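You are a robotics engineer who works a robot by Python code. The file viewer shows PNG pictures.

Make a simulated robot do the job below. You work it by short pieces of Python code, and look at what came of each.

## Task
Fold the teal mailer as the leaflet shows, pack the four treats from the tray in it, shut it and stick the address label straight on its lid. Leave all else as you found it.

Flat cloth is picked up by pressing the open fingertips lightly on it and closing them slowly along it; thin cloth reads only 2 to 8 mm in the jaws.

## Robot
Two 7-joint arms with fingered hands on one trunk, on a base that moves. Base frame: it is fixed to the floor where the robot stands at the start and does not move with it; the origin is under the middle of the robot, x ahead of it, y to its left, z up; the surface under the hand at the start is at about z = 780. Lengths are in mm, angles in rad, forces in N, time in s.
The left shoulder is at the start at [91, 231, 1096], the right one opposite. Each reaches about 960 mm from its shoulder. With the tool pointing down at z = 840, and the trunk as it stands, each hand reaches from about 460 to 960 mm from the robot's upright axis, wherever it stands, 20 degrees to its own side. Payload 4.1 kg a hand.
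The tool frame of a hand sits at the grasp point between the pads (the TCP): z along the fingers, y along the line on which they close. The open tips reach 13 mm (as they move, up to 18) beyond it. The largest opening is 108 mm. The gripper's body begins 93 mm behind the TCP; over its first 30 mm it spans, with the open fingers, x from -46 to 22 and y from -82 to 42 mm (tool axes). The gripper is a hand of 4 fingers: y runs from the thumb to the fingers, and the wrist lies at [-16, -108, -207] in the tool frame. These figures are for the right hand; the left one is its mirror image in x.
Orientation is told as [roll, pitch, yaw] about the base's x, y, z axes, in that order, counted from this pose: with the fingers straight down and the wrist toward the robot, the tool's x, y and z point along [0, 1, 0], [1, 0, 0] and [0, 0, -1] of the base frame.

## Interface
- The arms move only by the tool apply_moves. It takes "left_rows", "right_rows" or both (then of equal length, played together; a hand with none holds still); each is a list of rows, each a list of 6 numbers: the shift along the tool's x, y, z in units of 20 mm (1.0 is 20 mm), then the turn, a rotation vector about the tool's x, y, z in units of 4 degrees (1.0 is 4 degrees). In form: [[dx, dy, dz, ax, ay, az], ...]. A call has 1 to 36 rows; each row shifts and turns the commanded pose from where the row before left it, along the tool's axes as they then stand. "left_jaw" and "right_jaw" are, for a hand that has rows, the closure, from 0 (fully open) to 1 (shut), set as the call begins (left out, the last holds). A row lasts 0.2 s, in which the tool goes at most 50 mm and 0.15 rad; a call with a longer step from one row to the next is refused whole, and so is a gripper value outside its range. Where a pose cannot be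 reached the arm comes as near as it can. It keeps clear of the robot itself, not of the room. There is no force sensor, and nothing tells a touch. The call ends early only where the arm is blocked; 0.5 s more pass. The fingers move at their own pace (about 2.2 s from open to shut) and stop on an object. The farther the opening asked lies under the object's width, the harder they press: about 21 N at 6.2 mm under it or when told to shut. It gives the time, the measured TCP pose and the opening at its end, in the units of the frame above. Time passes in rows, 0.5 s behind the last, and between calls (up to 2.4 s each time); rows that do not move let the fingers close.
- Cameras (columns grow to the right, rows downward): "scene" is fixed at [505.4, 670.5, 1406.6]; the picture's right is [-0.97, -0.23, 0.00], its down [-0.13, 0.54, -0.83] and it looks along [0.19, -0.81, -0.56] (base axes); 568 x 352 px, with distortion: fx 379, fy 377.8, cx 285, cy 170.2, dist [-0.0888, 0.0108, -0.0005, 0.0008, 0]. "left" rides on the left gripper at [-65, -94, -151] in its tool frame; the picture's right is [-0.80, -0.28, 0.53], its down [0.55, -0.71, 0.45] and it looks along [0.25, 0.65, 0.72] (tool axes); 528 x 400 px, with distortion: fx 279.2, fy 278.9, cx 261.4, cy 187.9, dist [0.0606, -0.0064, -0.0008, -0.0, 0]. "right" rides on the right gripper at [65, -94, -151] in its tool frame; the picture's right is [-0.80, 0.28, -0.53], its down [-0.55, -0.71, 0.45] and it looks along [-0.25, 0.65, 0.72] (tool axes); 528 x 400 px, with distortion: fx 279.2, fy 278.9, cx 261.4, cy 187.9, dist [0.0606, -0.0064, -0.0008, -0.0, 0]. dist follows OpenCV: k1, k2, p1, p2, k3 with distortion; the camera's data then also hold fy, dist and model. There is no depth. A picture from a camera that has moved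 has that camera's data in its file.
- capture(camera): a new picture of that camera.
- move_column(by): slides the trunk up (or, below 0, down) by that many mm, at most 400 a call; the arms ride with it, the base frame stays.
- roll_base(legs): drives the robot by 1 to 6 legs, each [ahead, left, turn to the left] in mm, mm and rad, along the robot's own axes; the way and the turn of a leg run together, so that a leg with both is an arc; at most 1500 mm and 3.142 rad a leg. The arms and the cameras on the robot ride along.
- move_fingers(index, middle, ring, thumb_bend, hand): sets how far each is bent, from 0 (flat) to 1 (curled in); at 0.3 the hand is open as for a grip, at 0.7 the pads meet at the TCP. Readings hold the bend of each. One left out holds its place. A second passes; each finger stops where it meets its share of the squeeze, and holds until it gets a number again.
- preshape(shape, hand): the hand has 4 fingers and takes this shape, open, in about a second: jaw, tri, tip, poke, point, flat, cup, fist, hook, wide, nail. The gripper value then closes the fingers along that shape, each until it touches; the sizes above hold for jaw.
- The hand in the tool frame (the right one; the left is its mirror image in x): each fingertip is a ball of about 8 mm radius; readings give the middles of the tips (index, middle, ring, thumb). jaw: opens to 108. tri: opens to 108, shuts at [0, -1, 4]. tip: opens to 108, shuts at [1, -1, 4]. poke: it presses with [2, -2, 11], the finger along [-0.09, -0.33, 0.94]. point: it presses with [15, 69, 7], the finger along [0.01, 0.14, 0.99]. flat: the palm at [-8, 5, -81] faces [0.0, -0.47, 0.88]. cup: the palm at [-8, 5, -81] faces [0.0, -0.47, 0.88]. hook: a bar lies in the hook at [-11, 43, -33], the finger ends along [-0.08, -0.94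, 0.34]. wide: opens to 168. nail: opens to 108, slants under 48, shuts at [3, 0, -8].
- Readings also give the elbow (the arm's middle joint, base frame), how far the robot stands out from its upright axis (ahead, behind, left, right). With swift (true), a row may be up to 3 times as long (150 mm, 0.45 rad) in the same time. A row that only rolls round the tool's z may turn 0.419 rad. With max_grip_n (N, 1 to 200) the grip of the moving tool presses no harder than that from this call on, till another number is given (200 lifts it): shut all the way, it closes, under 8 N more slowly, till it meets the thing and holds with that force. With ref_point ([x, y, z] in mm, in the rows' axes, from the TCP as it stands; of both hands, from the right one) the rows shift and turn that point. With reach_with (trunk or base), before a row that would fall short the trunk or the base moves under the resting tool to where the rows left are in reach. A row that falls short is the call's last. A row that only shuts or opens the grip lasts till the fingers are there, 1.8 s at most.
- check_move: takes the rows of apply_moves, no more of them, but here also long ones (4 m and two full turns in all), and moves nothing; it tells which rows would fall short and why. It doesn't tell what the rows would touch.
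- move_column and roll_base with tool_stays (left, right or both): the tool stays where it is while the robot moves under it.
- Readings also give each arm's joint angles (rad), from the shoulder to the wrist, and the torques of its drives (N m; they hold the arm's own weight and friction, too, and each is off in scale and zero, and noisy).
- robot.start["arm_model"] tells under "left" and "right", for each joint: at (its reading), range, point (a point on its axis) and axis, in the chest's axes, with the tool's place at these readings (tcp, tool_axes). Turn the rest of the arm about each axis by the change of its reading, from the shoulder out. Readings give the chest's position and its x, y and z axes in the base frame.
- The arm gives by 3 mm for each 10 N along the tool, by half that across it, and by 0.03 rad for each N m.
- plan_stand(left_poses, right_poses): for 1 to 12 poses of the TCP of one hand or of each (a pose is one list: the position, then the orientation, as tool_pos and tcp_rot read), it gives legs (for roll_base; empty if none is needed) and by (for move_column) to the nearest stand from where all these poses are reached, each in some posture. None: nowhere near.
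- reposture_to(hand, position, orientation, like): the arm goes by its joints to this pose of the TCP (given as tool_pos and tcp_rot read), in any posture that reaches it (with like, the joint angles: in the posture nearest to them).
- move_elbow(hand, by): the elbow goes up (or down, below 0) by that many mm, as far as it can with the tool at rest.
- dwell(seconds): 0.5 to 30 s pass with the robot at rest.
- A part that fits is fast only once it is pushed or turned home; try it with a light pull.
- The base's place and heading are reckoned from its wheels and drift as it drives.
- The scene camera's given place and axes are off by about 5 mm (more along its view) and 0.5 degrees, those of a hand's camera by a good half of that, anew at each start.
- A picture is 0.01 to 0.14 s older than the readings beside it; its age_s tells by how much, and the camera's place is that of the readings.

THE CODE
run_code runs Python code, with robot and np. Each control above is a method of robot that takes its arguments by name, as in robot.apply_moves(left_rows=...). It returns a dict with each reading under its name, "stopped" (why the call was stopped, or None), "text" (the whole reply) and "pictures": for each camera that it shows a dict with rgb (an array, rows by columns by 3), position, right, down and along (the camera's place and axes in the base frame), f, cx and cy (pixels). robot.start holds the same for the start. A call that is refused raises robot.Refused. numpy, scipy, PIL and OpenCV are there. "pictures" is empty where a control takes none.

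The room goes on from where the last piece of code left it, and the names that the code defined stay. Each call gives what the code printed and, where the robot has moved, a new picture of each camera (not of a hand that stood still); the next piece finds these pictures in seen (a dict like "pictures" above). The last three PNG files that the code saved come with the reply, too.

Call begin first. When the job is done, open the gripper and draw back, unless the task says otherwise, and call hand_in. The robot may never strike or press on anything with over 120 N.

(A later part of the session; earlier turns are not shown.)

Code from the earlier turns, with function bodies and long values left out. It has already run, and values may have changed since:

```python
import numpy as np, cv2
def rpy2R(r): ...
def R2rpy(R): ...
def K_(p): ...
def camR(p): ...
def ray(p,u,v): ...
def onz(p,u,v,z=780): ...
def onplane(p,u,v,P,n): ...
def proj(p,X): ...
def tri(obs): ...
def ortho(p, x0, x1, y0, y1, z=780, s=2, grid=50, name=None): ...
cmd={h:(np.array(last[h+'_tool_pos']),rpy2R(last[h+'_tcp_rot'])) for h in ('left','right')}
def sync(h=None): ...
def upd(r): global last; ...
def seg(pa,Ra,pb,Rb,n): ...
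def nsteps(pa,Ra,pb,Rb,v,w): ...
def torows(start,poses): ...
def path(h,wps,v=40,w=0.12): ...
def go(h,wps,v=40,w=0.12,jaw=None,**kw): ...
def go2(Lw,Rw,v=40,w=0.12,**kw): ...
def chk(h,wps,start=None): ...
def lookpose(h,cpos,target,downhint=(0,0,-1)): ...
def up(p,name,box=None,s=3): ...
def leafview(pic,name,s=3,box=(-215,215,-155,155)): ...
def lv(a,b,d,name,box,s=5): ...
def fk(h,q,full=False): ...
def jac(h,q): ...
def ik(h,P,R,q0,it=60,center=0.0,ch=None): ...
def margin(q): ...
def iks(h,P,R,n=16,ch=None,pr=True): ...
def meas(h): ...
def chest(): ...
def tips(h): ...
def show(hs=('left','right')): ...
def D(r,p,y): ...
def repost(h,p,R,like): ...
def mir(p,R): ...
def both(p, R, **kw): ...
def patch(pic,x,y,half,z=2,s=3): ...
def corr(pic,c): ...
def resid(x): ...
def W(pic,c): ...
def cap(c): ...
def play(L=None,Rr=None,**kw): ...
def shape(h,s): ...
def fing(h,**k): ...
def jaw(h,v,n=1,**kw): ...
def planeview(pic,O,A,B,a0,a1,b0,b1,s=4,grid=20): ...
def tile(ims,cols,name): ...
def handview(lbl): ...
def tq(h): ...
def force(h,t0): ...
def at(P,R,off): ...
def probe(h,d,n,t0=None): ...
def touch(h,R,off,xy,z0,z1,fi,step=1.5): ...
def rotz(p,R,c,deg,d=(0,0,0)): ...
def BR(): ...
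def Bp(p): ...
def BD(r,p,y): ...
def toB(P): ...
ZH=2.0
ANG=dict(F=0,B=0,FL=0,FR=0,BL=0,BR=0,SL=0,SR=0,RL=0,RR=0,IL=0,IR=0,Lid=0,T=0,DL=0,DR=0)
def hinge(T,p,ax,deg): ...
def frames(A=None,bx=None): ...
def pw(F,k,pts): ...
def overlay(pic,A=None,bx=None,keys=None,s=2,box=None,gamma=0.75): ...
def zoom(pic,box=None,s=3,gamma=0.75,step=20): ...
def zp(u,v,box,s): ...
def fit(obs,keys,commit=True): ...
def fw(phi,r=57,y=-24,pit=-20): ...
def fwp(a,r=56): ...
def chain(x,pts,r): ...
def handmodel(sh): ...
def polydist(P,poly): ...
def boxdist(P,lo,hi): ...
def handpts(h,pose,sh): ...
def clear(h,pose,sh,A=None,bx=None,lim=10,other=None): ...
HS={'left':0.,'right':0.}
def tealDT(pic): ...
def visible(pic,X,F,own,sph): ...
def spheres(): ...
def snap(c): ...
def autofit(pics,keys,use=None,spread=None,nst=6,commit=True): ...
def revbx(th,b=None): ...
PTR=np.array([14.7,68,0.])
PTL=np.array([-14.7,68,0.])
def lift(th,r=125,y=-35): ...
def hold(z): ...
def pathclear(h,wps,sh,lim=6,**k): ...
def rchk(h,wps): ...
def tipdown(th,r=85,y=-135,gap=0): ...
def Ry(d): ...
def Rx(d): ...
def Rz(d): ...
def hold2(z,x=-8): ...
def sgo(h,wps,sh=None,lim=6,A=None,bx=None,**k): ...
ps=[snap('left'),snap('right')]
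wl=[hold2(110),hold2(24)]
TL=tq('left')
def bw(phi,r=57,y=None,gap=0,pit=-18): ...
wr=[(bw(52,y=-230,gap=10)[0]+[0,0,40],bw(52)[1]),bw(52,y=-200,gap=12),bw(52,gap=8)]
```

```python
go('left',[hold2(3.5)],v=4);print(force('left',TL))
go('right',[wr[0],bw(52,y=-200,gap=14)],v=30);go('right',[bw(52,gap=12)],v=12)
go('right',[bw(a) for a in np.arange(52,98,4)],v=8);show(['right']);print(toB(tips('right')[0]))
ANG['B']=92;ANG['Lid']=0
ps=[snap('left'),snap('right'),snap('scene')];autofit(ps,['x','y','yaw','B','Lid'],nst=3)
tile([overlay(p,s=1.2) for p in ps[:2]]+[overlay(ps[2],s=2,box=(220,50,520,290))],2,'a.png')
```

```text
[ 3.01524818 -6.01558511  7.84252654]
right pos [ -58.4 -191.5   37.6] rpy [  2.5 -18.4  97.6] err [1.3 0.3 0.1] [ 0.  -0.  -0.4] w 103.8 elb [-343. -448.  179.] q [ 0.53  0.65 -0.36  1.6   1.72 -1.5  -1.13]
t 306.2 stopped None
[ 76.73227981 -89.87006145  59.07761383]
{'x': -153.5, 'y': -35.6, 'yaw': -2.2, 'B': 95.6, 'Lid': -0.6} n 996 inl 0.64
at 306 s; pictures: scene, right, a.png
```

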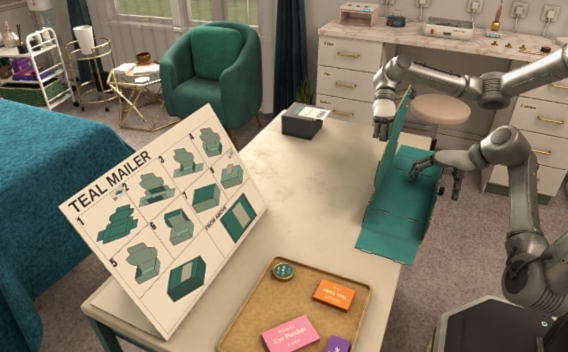

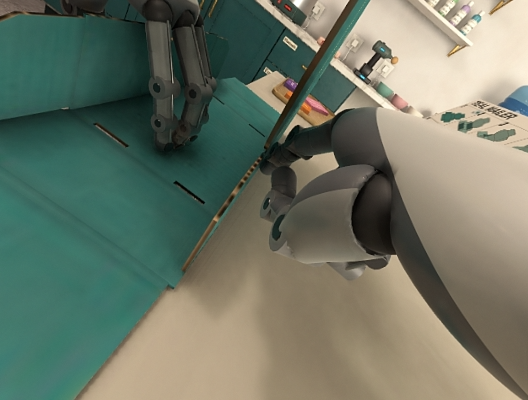

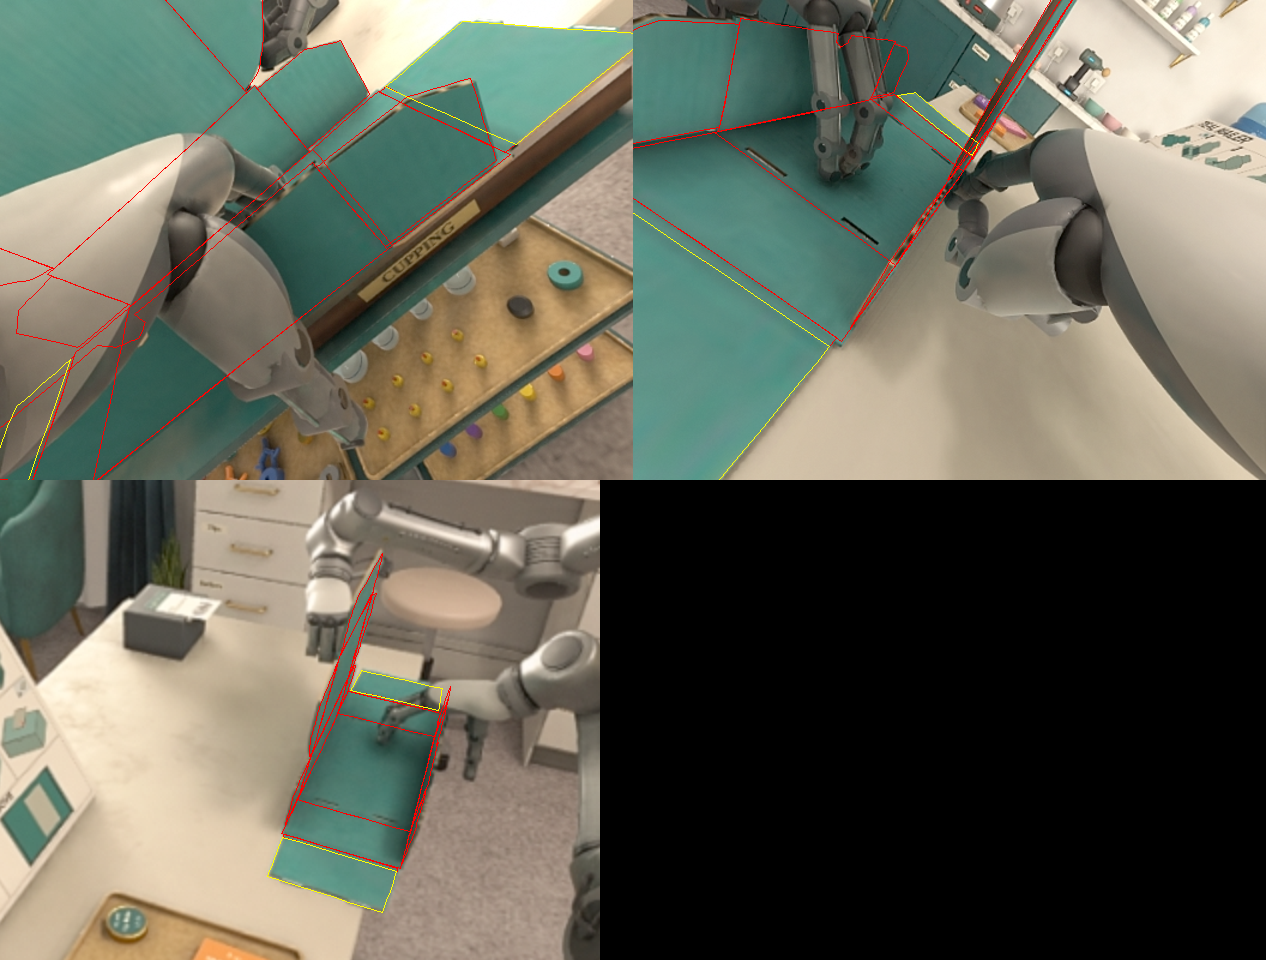

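```python
show(['left'])
go('right',[bw(a) for a in np.arange(100,129,4)],v=8);print(toB(tips('right')[0]))
ANG['B']=126;ANG['Lid']=-3
ps=[snap('left'),snap('right'),snap('scene')];autofit(ps,['x','y','yaw','B','Lid'],nst=3)
ims=[overlay(ps[1],s=1.2),overlay(ps[2],s=2,box=(220,50,520,290))]
go('right',[bw(a) for a in np.arange(124,80,-4)]+[bw(82,gap=12)],v=8)
ANG['B']=88;ANG['Lid']=0
ps=[snap('left'),snap('right'),snap('scene')];autofit(ps,['x','y','yaw','B','Lid'],nst=3)
tile(ims+[overlay(ps[1],s=1.2),overlay(ps[2],s=2,box=(220,50,520,290))],2,'a.png')
```

```text
left pos [-222.7  -97.3    4.2] rpy [  0.2  -9.6 -10.5] err [0.3 1.7 5.7] [-0.1 -1.6 -0.2] w 103.0 elb [-442.  242.   60.] q [ 0.28  0.1  -1.29  1.99 -0.47 -1.64  1.12]
t 306.2 stopped None
[ 45.34943446 -89.06796569  51.20347774]
{'x': -152.8, 'y': -36.5, 'yaw': -2.0, 'B': 125.6, 'Lid': 0.6} n 843 inl 0.7
{'x': -154.8, 'y': -36.1, 'yaw': -2.1, 'B': 82.7, 'Lid': -1.2} n 1018 inl 0.56
at 312 s; pictures: scene, right, a.png
```

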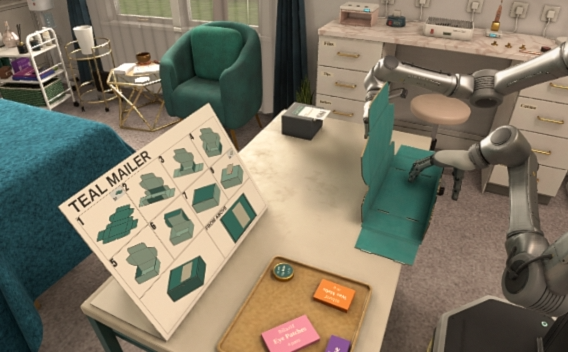

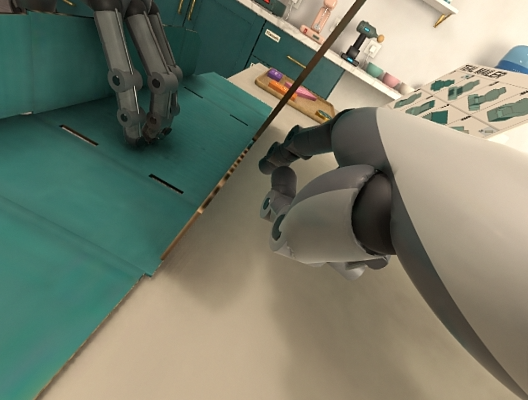

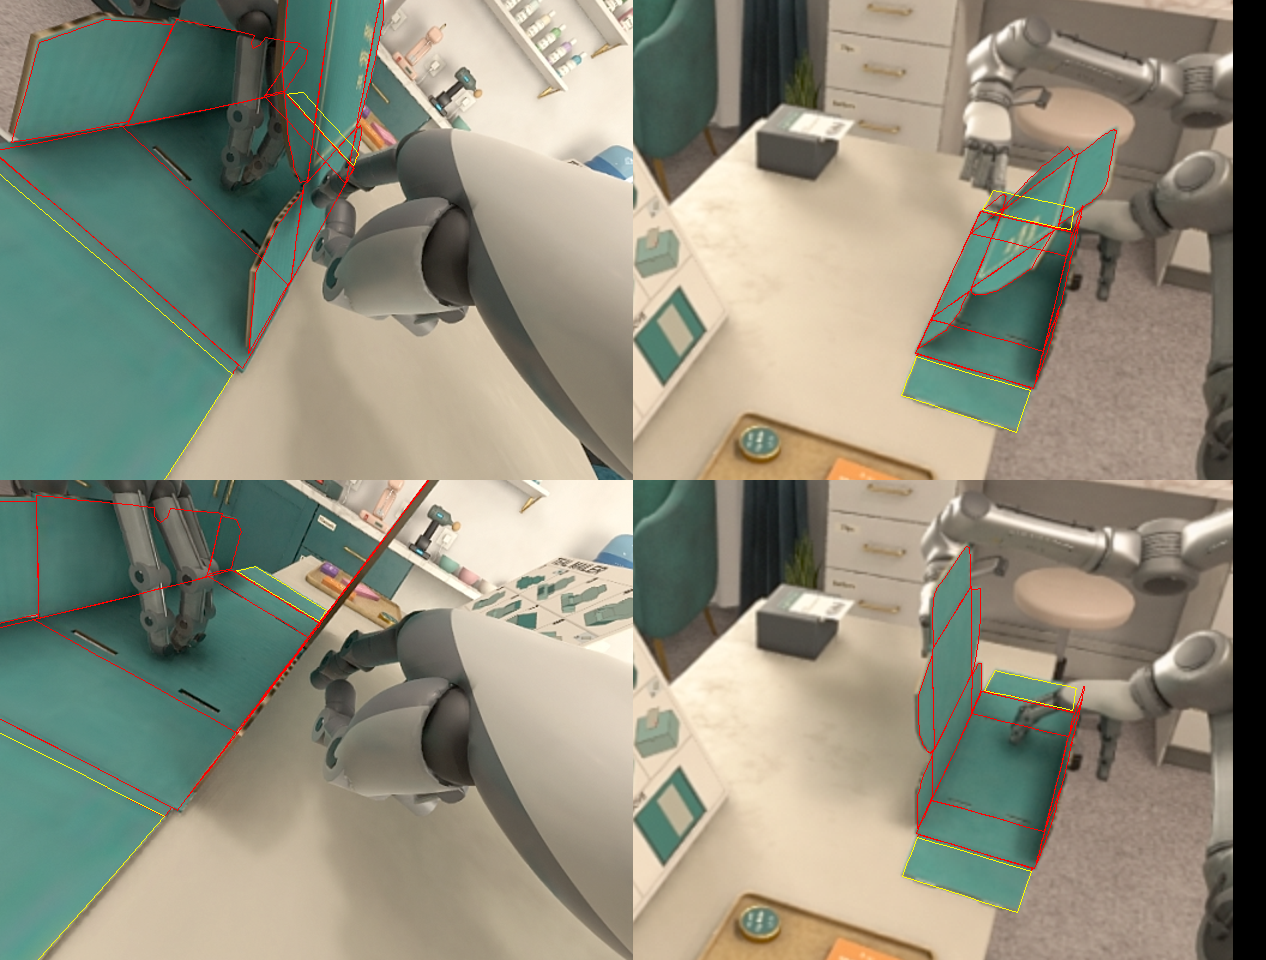

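```python
go('right',[bw(a) for a in list(np.arange(84,133,4))+[137]],v=8);print(toB(tips('right')[0]))
ANG['B']=133;ANG['Lid']=-3
ps=[snap('right'),snap('scene')];autofit(ps,['x','y','yaw','B','Lid'],nst=3)
ims=[overlay(ps[0],s=1.2),overlay(ps[1],s=2,box=(220,50,520,290))]
go('right',[bw(a) for a in np.arange(132,80,-4)]+[bw(82,gap=12)],v=8)
ANG['B']=89;ANG['Lid']=0
ps=[snap('left'),snap('right'),snap('scene')];autofit(ps,['x','y','yaw','B','Lid','F'],nst=3)
tile(ims+[overlay(ps[1],s=1.2),overlay(ps[2],s=2,box=(220,50,520,290))],2,'a.png')
```

```text
[ 39.7316036  -90.03376233  49.54099762]
{'x': -153.1, 'y': -36.7, 'yaw': -2.1, 'B': 134.1, 'Lid': 1.2} n 625 inl 0.78
{'x': -152.9, 'y': -34.2, 'yaw': -2.2, 'B': 95.2, 'Lid': -0.4, 'F': 83.2} n 961 inl 0.57
at 319 s; pictures: scene, right, a.png
```

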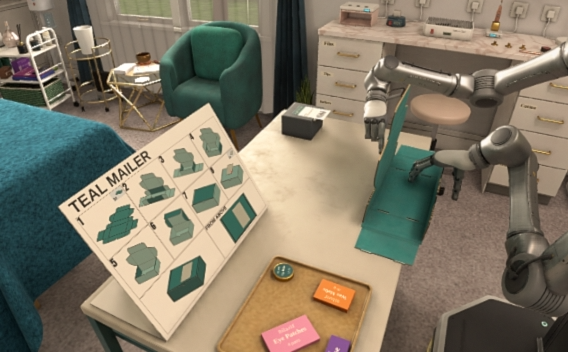

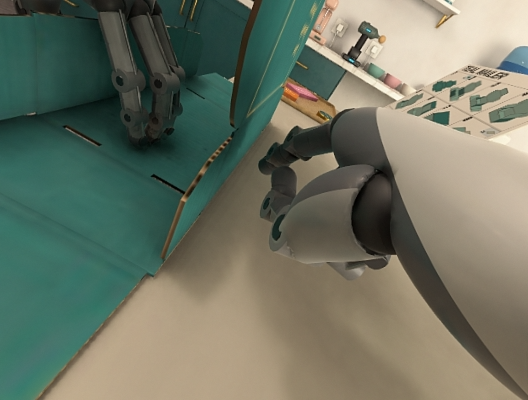

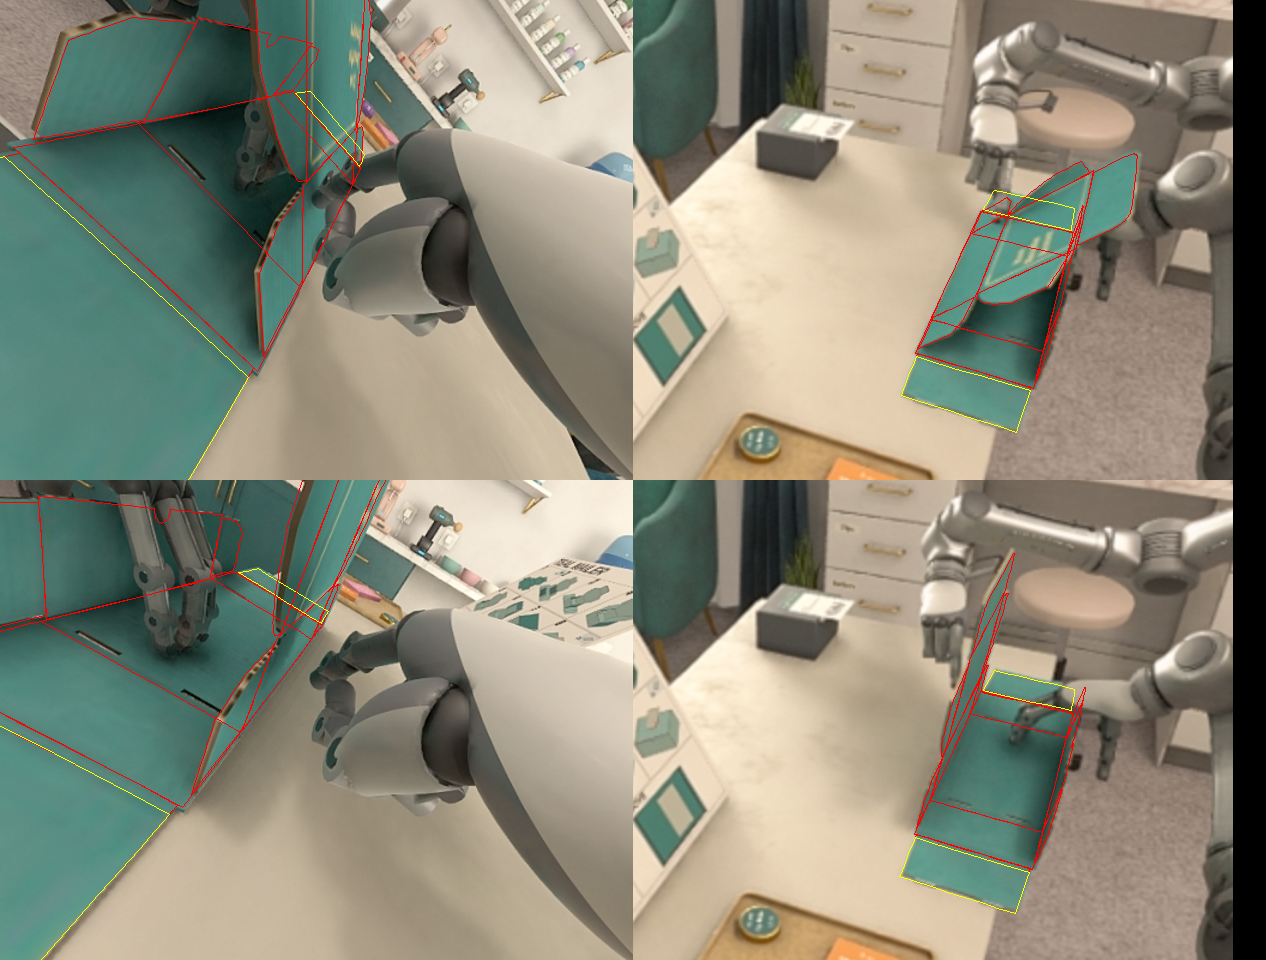

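```python
p,R=cmd['right'];sgo('right',[(p+[10,-110,20],R),((-150,-300,130),BD(0,-10,75))])
p,R=cmd['left'];sgo('left',[(p+[0,0,12],R)],v=6,sh=False);sgo('left',[(p+[-5,10,110],R),((-190,110,120),BD(0,-5,-40)),((-150,220,120),BD(0,-10,-70))])
for i in range(2):
    ps=[snap('left'),snap('right'),snap('scene')];autofit(ps,['x','y','yaw','B','Lid','F'],nst=3)
    if i==0: upd(robot.dwell(seconds=30))
tile([overlay(p,s=1.4) for p in ps[:2]],2,'a.png');show()
```

```text
right steps 22 []
every row is in reach
every row is in reach
left steps 36 []
every row is in reach
{'x': -153.2, 'y': -36.1, 'yaw': -2.4, 'B': 94.6, 'Lid': -0.4, 'F': 86.5} n 1156 inl 0.59
{'x': -153.2, 'y': -35.9, 'yaw': -2.4, 'B': 94.4, 'Lid': -0.1, 'F': 86.5} n 1155 inl 0.61
left pos [-150.8  219.2  121.3] rpy [  0.  -10.  -72.3] err [-0.8 -0.8  1.3] [ 0.   0.  -0.1] w 102.5 elb [-376.  579.  471.] q [ 1.2   1.47 -1.81  2.04 -0.56  0.3   1.66]
right pos [-149.  -298.9  130.1] rpy [  0.  -10.1  72.7] err [1.  1.1 0.1] [ 0.1 -0.  -0.1] w 0.1 elb [-487. -564.  232.] q [ 0.15  1.02 -0.08  2.2   1.62 -1.26 -0.6 ]
t 357.7 stopped None
at 358 s; pictures: scene, right, left, a.png
```

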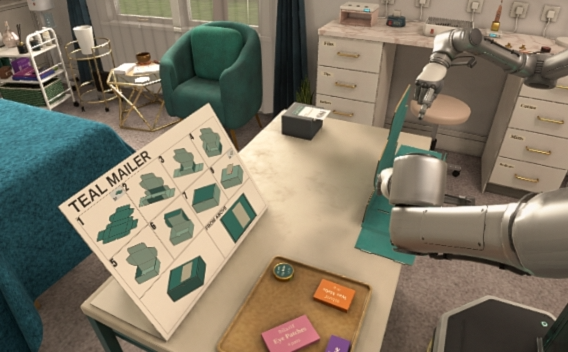

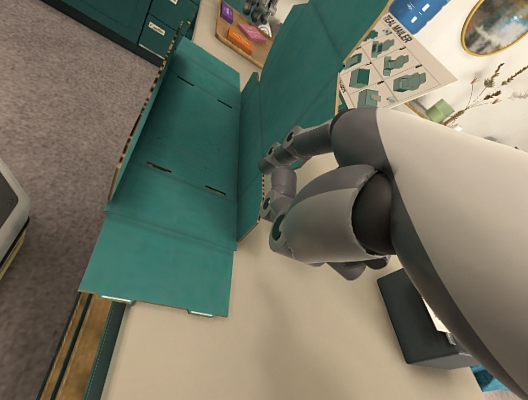

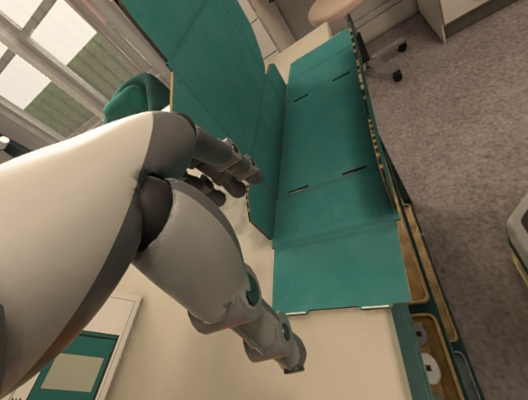

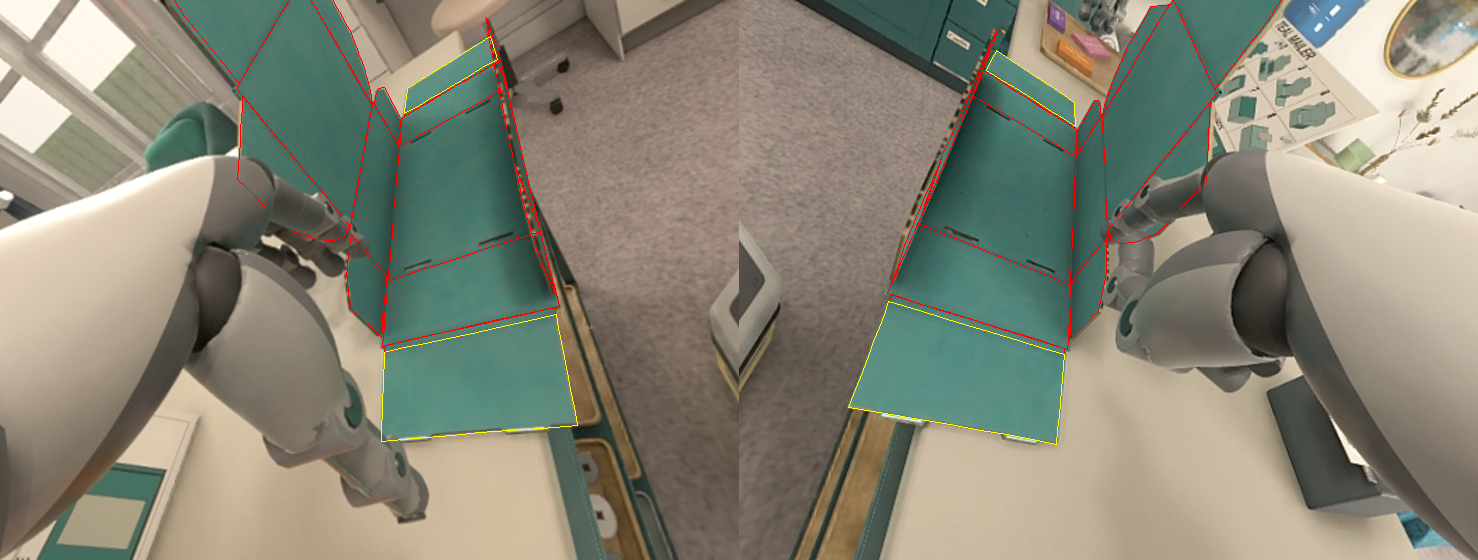

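```python
upd(robot.roll_base(legs=[[-80,0,0]]));sync();print(chest()[0])
ps=[snap('left'),snap('right')];autofit(ps,['x','y','yaw','B','Lid','F'],nst=3)
def holdC(h,z,x=5,y=15,lean=12):
    s=1 if h=='left' else -1
    return (Bp((x,y*s,z)),BR()@Ry(-lean)@D(0,0,-88*s))
print(clear('left',holdC('left',14),0.4,lim=15))
print(clear('left',holdC('left',14,x=15,y=0,lean=8),0.4,dict(F=134),lim=15))
def ear(h,which,al,r=54,gap=0,z=44):
    s=-1 if h=='right' else 1;e=-1 if which=='F' else 1;a=np.radians(al)
    wa=np.radians(90-ANG[which]);hx=e*(71.5+z*np.sin(wa))
    d=np.array([-e*np.sin(a),s*np.cos(a),0]);n=np.array([e*np.cos(a),s*np.sin(a),0])
    P=np.array([hx,110*s,z])+r*d+(9.0+gap)*n
    if which=='F': yaw=np.interp(al,[0,135],[35,85]);pit=np.interp(al,[0,135],[-5,10])
    else: yaw=np.interp(al,[0,135],[98,66]);pit=np.interp(al,[0,60,135],[-8,0,14])
    return at(Bp(P),BD(0,pit,-s*yaw),PTR if h=='right' else PTL)
for w in 'FB':
    for al in (0,20,45,70,90,110,133):
        print(w,al,clear('right',ear('right',w,al),'point',{'FR':92,w+'R':al},lim=9,other=(holdC('left',14,y=40),0.4)))
```

```text
[-707.60575992   -2.51962756  426.5       ]
{'x': -152.3, 'y': -36.1, 'yaw': -2.2, 'B': 93.3, 'Lid': 0.6, 'F': 83.2} n 840 inl 0.74
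index/base:-3 thumb/base:0 index/table:1 middle/base:1 middle/table:4 thumb/table:4 ring/base:9 ring/table:12
wrist/Lid:-5 wrist/T:-5 index/base:-3 wrist/DL:-3 middle/base:0 thumb/base:0 index/table:1 thumb/table:3 middle/table:4 ring/base:7 ring/table:10 index/F:12 palm/Lid:14
F 0 index/FR:0
F 20 index/FR:0
F 45 index/FR:0
F 70 index/FR:0
F 90 index/FR:-1
F 110 index/FR:-1
F 133 index/FR:-1
B 0 index/BR:-1
B 20 index/BR:-1
B 45 index/BR:-1
B 70 ring/DR:-4 index/BR:-1 palm/DR:5
B 90 palm/DR:-4 index/BR:-1 ring/DR:-1
B 110 palm/DR:-3 index/BR:0 ring/DR:0
B 133 palm/DR:-10 ring/DR:-8 ring/Lid:-8 index/BR:0 palm/Lid:0 ring/B:7 middle/Lid:9 ring/BR:9
at 359 s; pictures: scene, right, left
```

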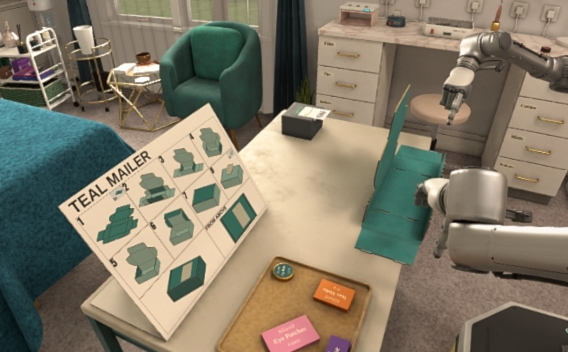

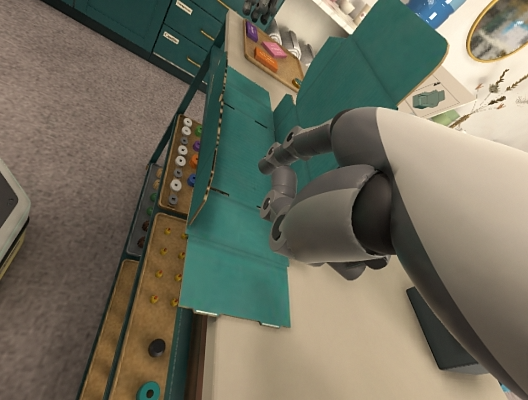

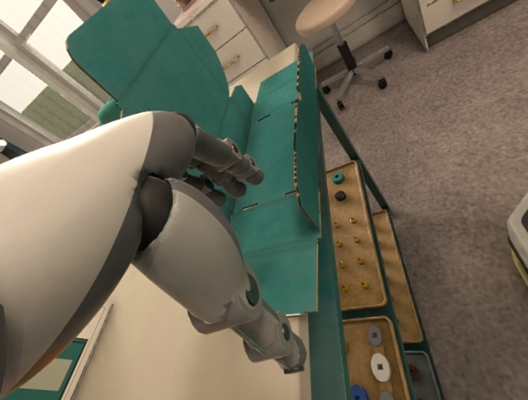

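```python
def yview(pic,y,x0=-110,x1=110,z0=-15,z1=100,s=3.5): 
    q=dict(pic);q['rgb']=(255*(pic['rgb']/255.)**0.7).astype(np.uint8)
    return planeview(q,Bp((0,y,0)),BR()[:,0],[0,0,1],x0,x1,z1,z0,s=s,grid=10)
tile([yview(ps[1],-177.5,-100,-40,s=7),yview(ps[0],177.5,-100,-40,s=7),yview(ps[0],110,-100,-40,s=7)],3,'a.png')
```

```text
at 359 s; pictures: a.png
```

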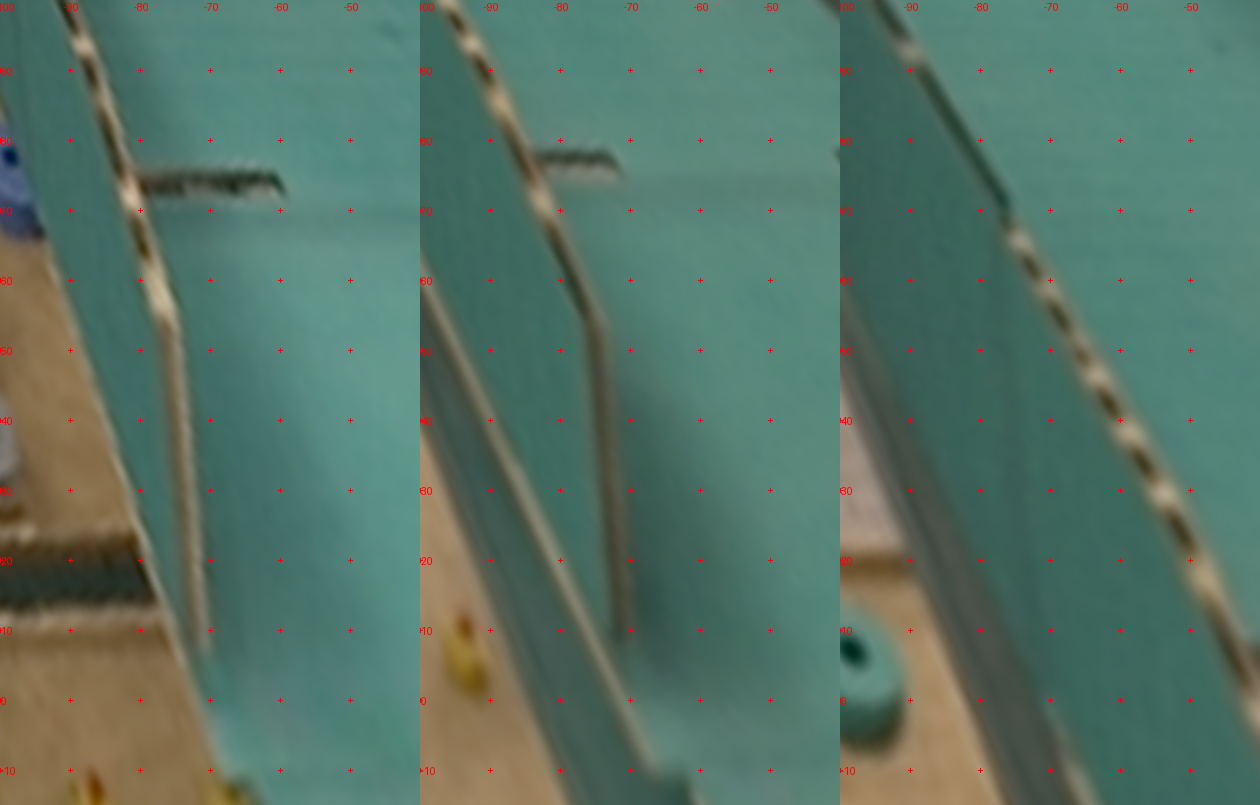

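```python
ANG['F']=85;HS['left']=0.4
upd(robot.move_column(by=60));sync()
H=lambda z:holdC('left',z,x=14,y=0,lean=8)
sgo('left',[(H(110)[0]+[-20,110,0],H(0)[1]),H(100),H(28)],jaw=0.4);TL=tq('left');go('left',[H(10.5)],v=4);print(force('left',TL));show(['left'])
PT=PTR
def fw(phi,r=56,y=-24,gap=0):
    a=np.radians(phi);o=9.5+gap;P=np.array([-71.5-r*np.cos(a)-o*np.sin(a),y,ZH+r*np.sin(a)-o*np.cos(a)])
    return at(Bp(P),BD(0,np.interp(phi,[40,100,140],[-45,-22,-15]),10),PTR)
sgo('right',[at(Bp((-130,-170,120)),BD(0,-15,40),PTR),fw(80,gap=25)])
rchk('right',[fw(a) for a in (85,110,138)])
```

```text
left steps 31 [(23, 'wrist/T:3'), (24, 'wrist/T:-1'), (25, 'wrist/T:-3'), (26, 'wrist/T:-5'), '...', (28, 'wrist/T:-6'), (29, 'wrist/T:-6 wrist/Lid:3 wrist/DL:6'), (30, 'wrist/T:-5 wrist/Lid:-1 wrist/DL:1')]
every row is in reach
[-0.37429288  0.2034573  11.13585959]
left pos [-136.8  -37.1   16.3] rpy [  7.8  -0.9 -90.4] err [ 1.5 -0.4  5.8] [-0.6  0.1 -0.2] w 64.3 elb [-254.  323.  427.] q [ 1.34  0.55 -2.02  1.39 -0.6   0.18  1.75]
t 365.2 stopped None
right steps 29 []
every row is in reach
every row is in reach
at 370 s; pictures: scene, right, left
```

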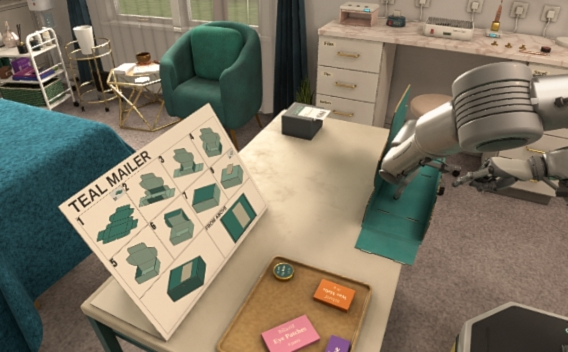

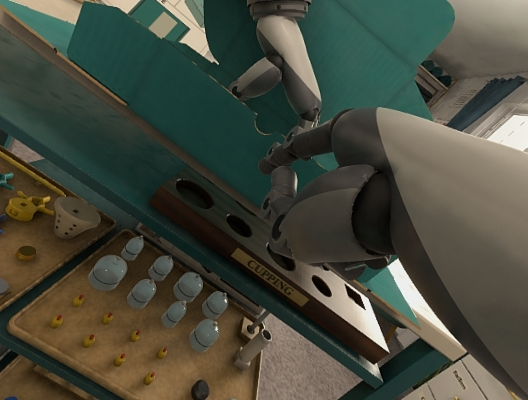

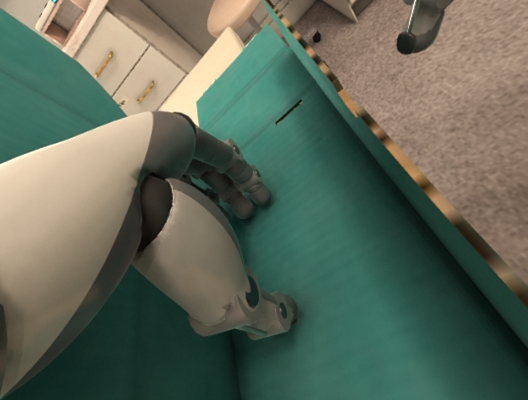

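```python
p0=snap('left');autofit([p0],['F'],use=['F','FR'],nst=2)
go('right',[fw(a) for a in list(np.arange(82,135,4))+[137]],v=8);print(toB(tips('right')[0]))
p1=snap('left');ANG['F']=132;autofit([p1],['F'],use=['F','FR'],nst=2);im=overlay(p1,s=1.2)
go('right',[fw(a) for a in np.arange(132,80,-4)]+[fw(82,gap=20)],v=8)
p2=snap('left');ANG['F']=90;autofit([p2],['F'],use=['F','FR'],nst=2)
tile([overlay(p0,dict(F=85),s=1.2),im,overlay(p2,dict(F=90),s=1.2)],2,'a.png')
```

```text
{'F': 85.8} n 65 inl 0.72
[-38.06946747 -22.55808618  48.82254446]
{'F': 132.1} n 54 inl 0.5
{'F': 89.3} n 68 inl 0.72
at 378 s; pictures: scene, right, a.png
```

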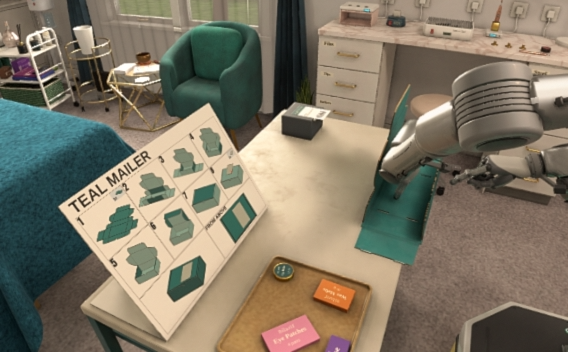

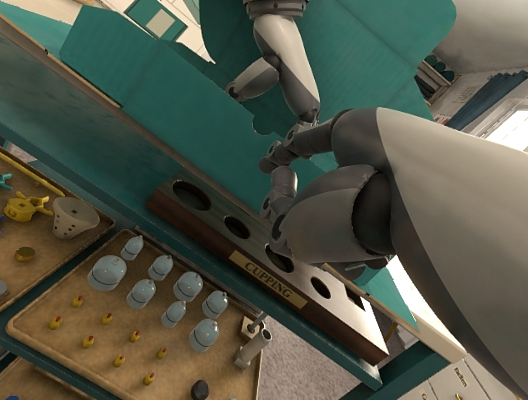

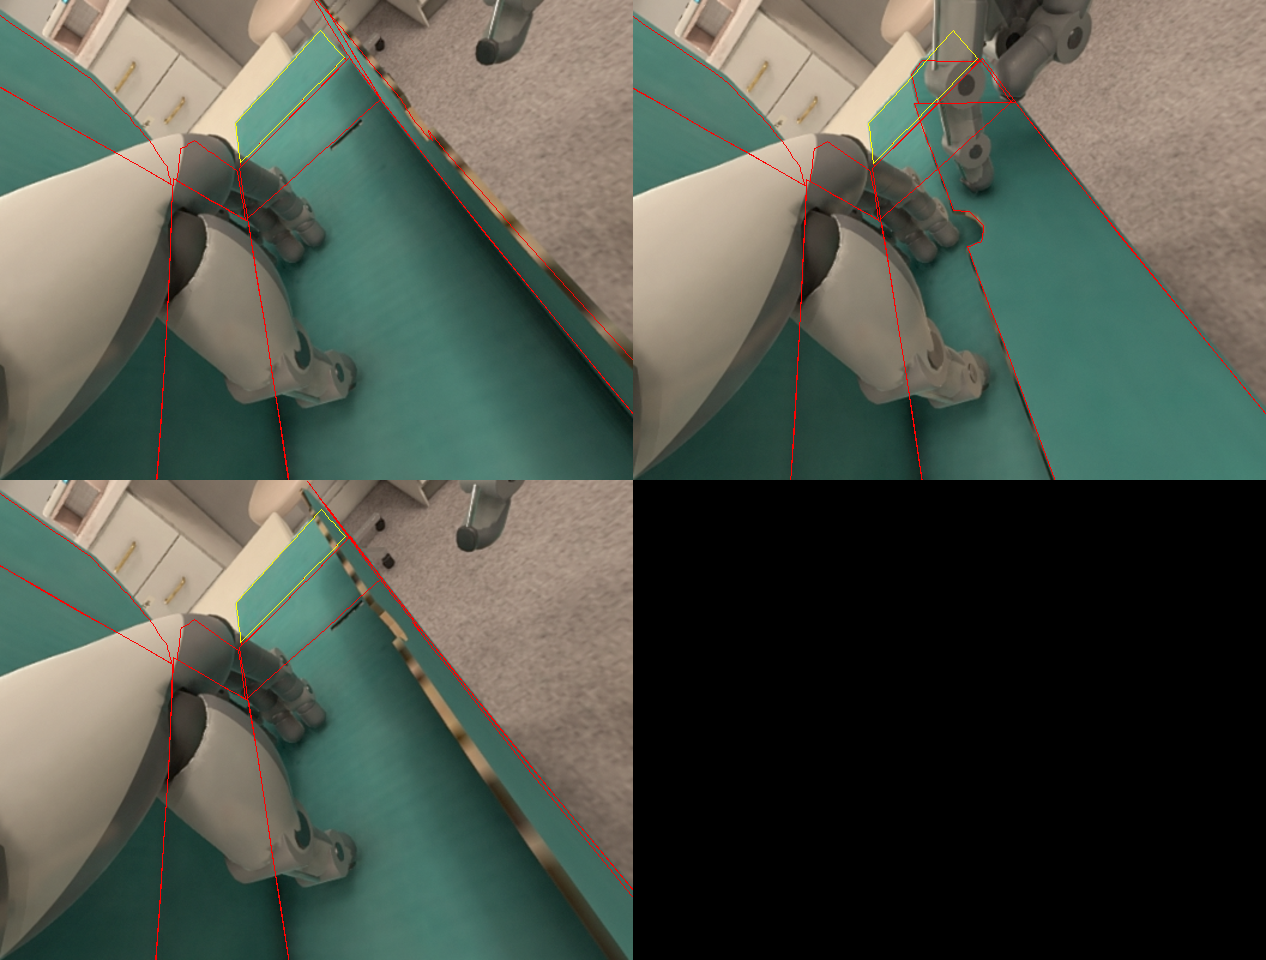

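```python
fit([(p2,'F',(-143,11),(398/1.2-.5,163/1.2-.5))],['F'])
def fwin(phi,r=58,y=-150,gap=0):
    a=np.radians(phi);o=9.5+gap;P=np.array([-71.5-r*np.cos(a)+o*np.sin(a),y,ZH+r*np.sin(a)+o*np.cos(a)])
    return at(Bp(P),BD(0,5,95),PTR)
w=[at(Bp((-125,-110,120)),BD(0,-10,40),PTR),at(Bp((-40,-110,115)),BD(0,5,95),PTR),fwin(100,y=-100,gap=12)]
sgo('right',w)
pr=snap('right');yview(pr,-177.5,-100,-40,s=7).save('b.png')
for ph in (95,85,75): print(clear('right',fwin(ph,y=-100),'point',dict(F=ph),other=(cmd['left'],0.4)))
```

```text
{'F': 96.1} res 3.8
right steps 32 []
every row is in reach
index/F:0 index/FR:1
index/F:0 index/FR:3
index/F:0 index/FR:4
at 382 s; pictures: scene, right, b.png
```

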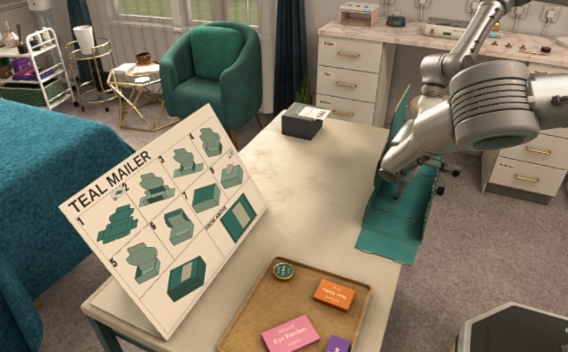

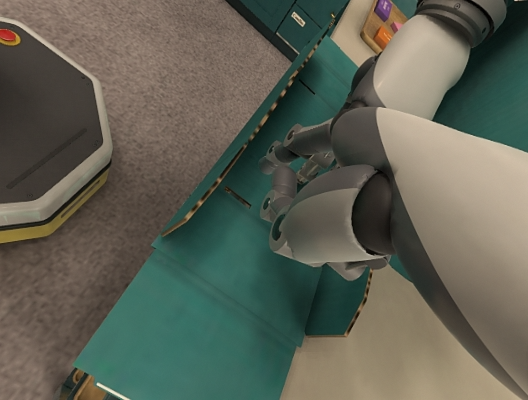

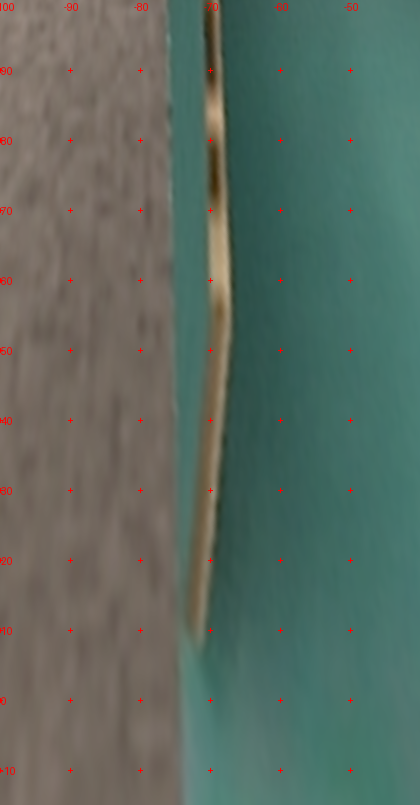

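```python
ims=[]
for ph in (84,):
    go('right',[fwin(a,y=-100) for a in np.arange(98,ph-1,-2)],v=5);ims.append(yview(snap('right'),-177.5,-100,-40,s=6))
    go('right',[fwin(100,y=-100,gap=12)],v=5);ims.append(yview(snap('right'),-177.5,-100,-40,s=6))
tile(ims,4,'b.png')
```

```text
at 386 s; pictures: scene, b.png
```

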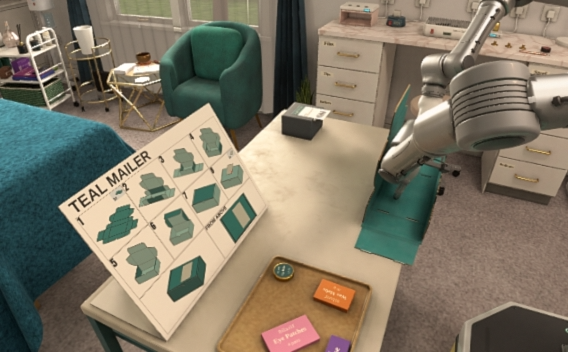

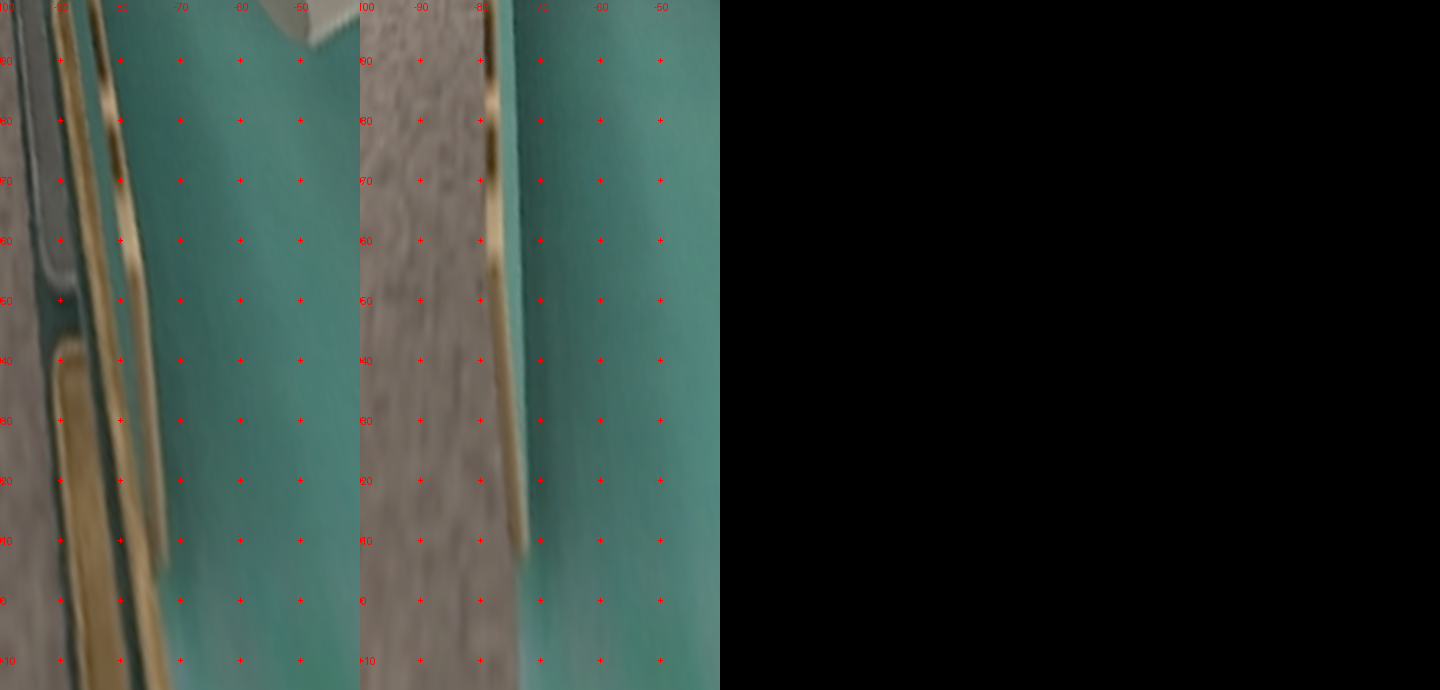

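```python
ANG['F']=86
p,R=cmd['right'];sgo('right',[(p+[0,-10,55],R),at(Bp((-70,-190,120)),BD(0,0,60),PTR)])
H=lambda z:holdC('left',z,x=0,y=45,lean=10)
p,R=cmd['left'];go('left',[(p+[0,0,20],R),H(30)],v=15);TL=tq('left');go('left',[H(11.5)],v=4);print(force('left',TL))
def ear(h,which,al,r=54,gap=0,z=44):
    s=-1 if h=='right' else 1;e=-1 if which=='F' else 1;a=np.radians(al)
    hx=e*71.5
    d=np.array([-e*np.sin(a),s*np.cos(a),0]);n=np.array([e*np.cos(a),s*np.sin(a),0])
    P=np.array([hx,110*s,z])+r*d+(9.0+gap)*n
    if which=='F': yaw=np.interp(al,[0,135],[35,85]);pit=np.interp(al,[0,135],[-5,10]);ln=0
    else: yaw=np.interp(al,[0,60,135],[98,90,78]);pit=np.interp(al,[0,60,135],[-8,-5,0]);ln=np.interp(al,[0,30,70,135],[0,0,15,26])
    return at(Bp(P),BR()@Ry(-ln)@D(0,pit,-s*yaw),PTR if h=='right' else PTL)
for w in 'FB':
    for al in (0,20,45,70,90,110,135):
        print(w,al,clear('right',ear('right',w,al),'point',{'F':90,'B':91,'FR':92,w+'R':al},lim=9,other=(cmd['left'],0.4)))
w0=[ear('right','F',0,gap=15,z=100),ear('right','F',0,gap=15)]
rchk('right',w0+[ear('right','F',a) for a in (0,45,90,135)])
```

```text
right steps 14 []
every row is in reach
[ 2.24893359 -2.24233251  4.88422791]
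F 0 index/FR:0
F 20 index/FR:0
F 45 index/FR:0
F 70 index/FR:-1
F 90 index/FR:-1
F 110 index/FR:-1
F 135 index/FR:-1
B 0 index/BR:0
B 20 index/BR:0
B 45 index/BR:0
B 70 index/BR:0
B 90 index/BR:-1
B 110 index/BR:-1 index/FR:6
B 135 index/BR:-1
every row is in reach
at 391 s; pictures: scene, right, left
```

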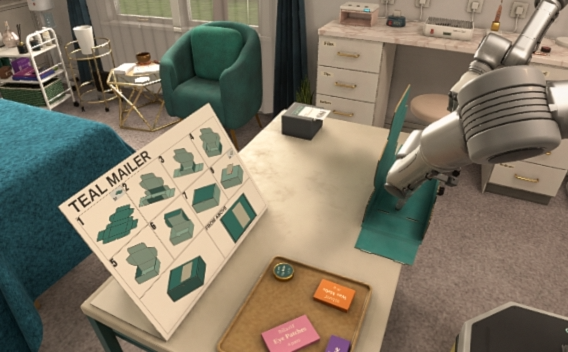

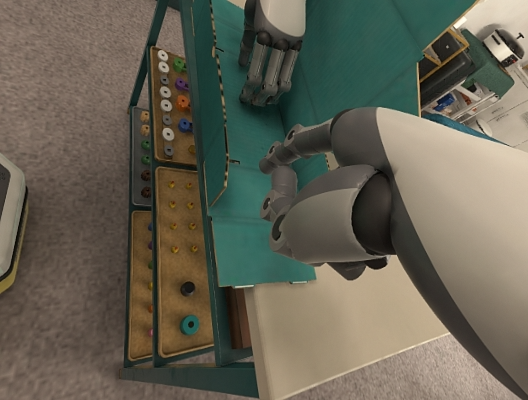

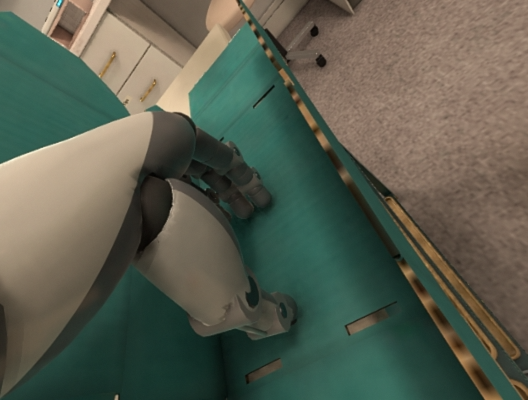

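```python
go('left',[H(10)],v=4)
sgo('right',w0,v=25)
go('right',[ear('right','F',a) for a in np.arange(0,66,5)],v=8)
ANG['FR']=60;pa=[snap('left'),snap('right')];ims=[overlay(p,s=1.1,keys=['base','F','FR']) for p in pa]
go('right',[ear('right','F',a) for a in list(np.arange(70,136,5))+[138]],v=8)
ANG['FR']=134;pb=[snap('left'),snap('right')];ims+=[overlay(p,s=1.1,keys=['base','F','FR']) for p in pb]
go('right',[ear('right','F',a) for a in np.arange(130,64,-5)],v=8)
ANG['FR']=95;pc=[snap('left'),snap('right')];ims+=[overlay(p,s=1.1,keys=['base','F','FR']) for p in pc]
tile(ims,2,'a.png')
```

```text
right steps 11 []
every row is in reach
at 405 s; pictures: scene, right, a.png
```

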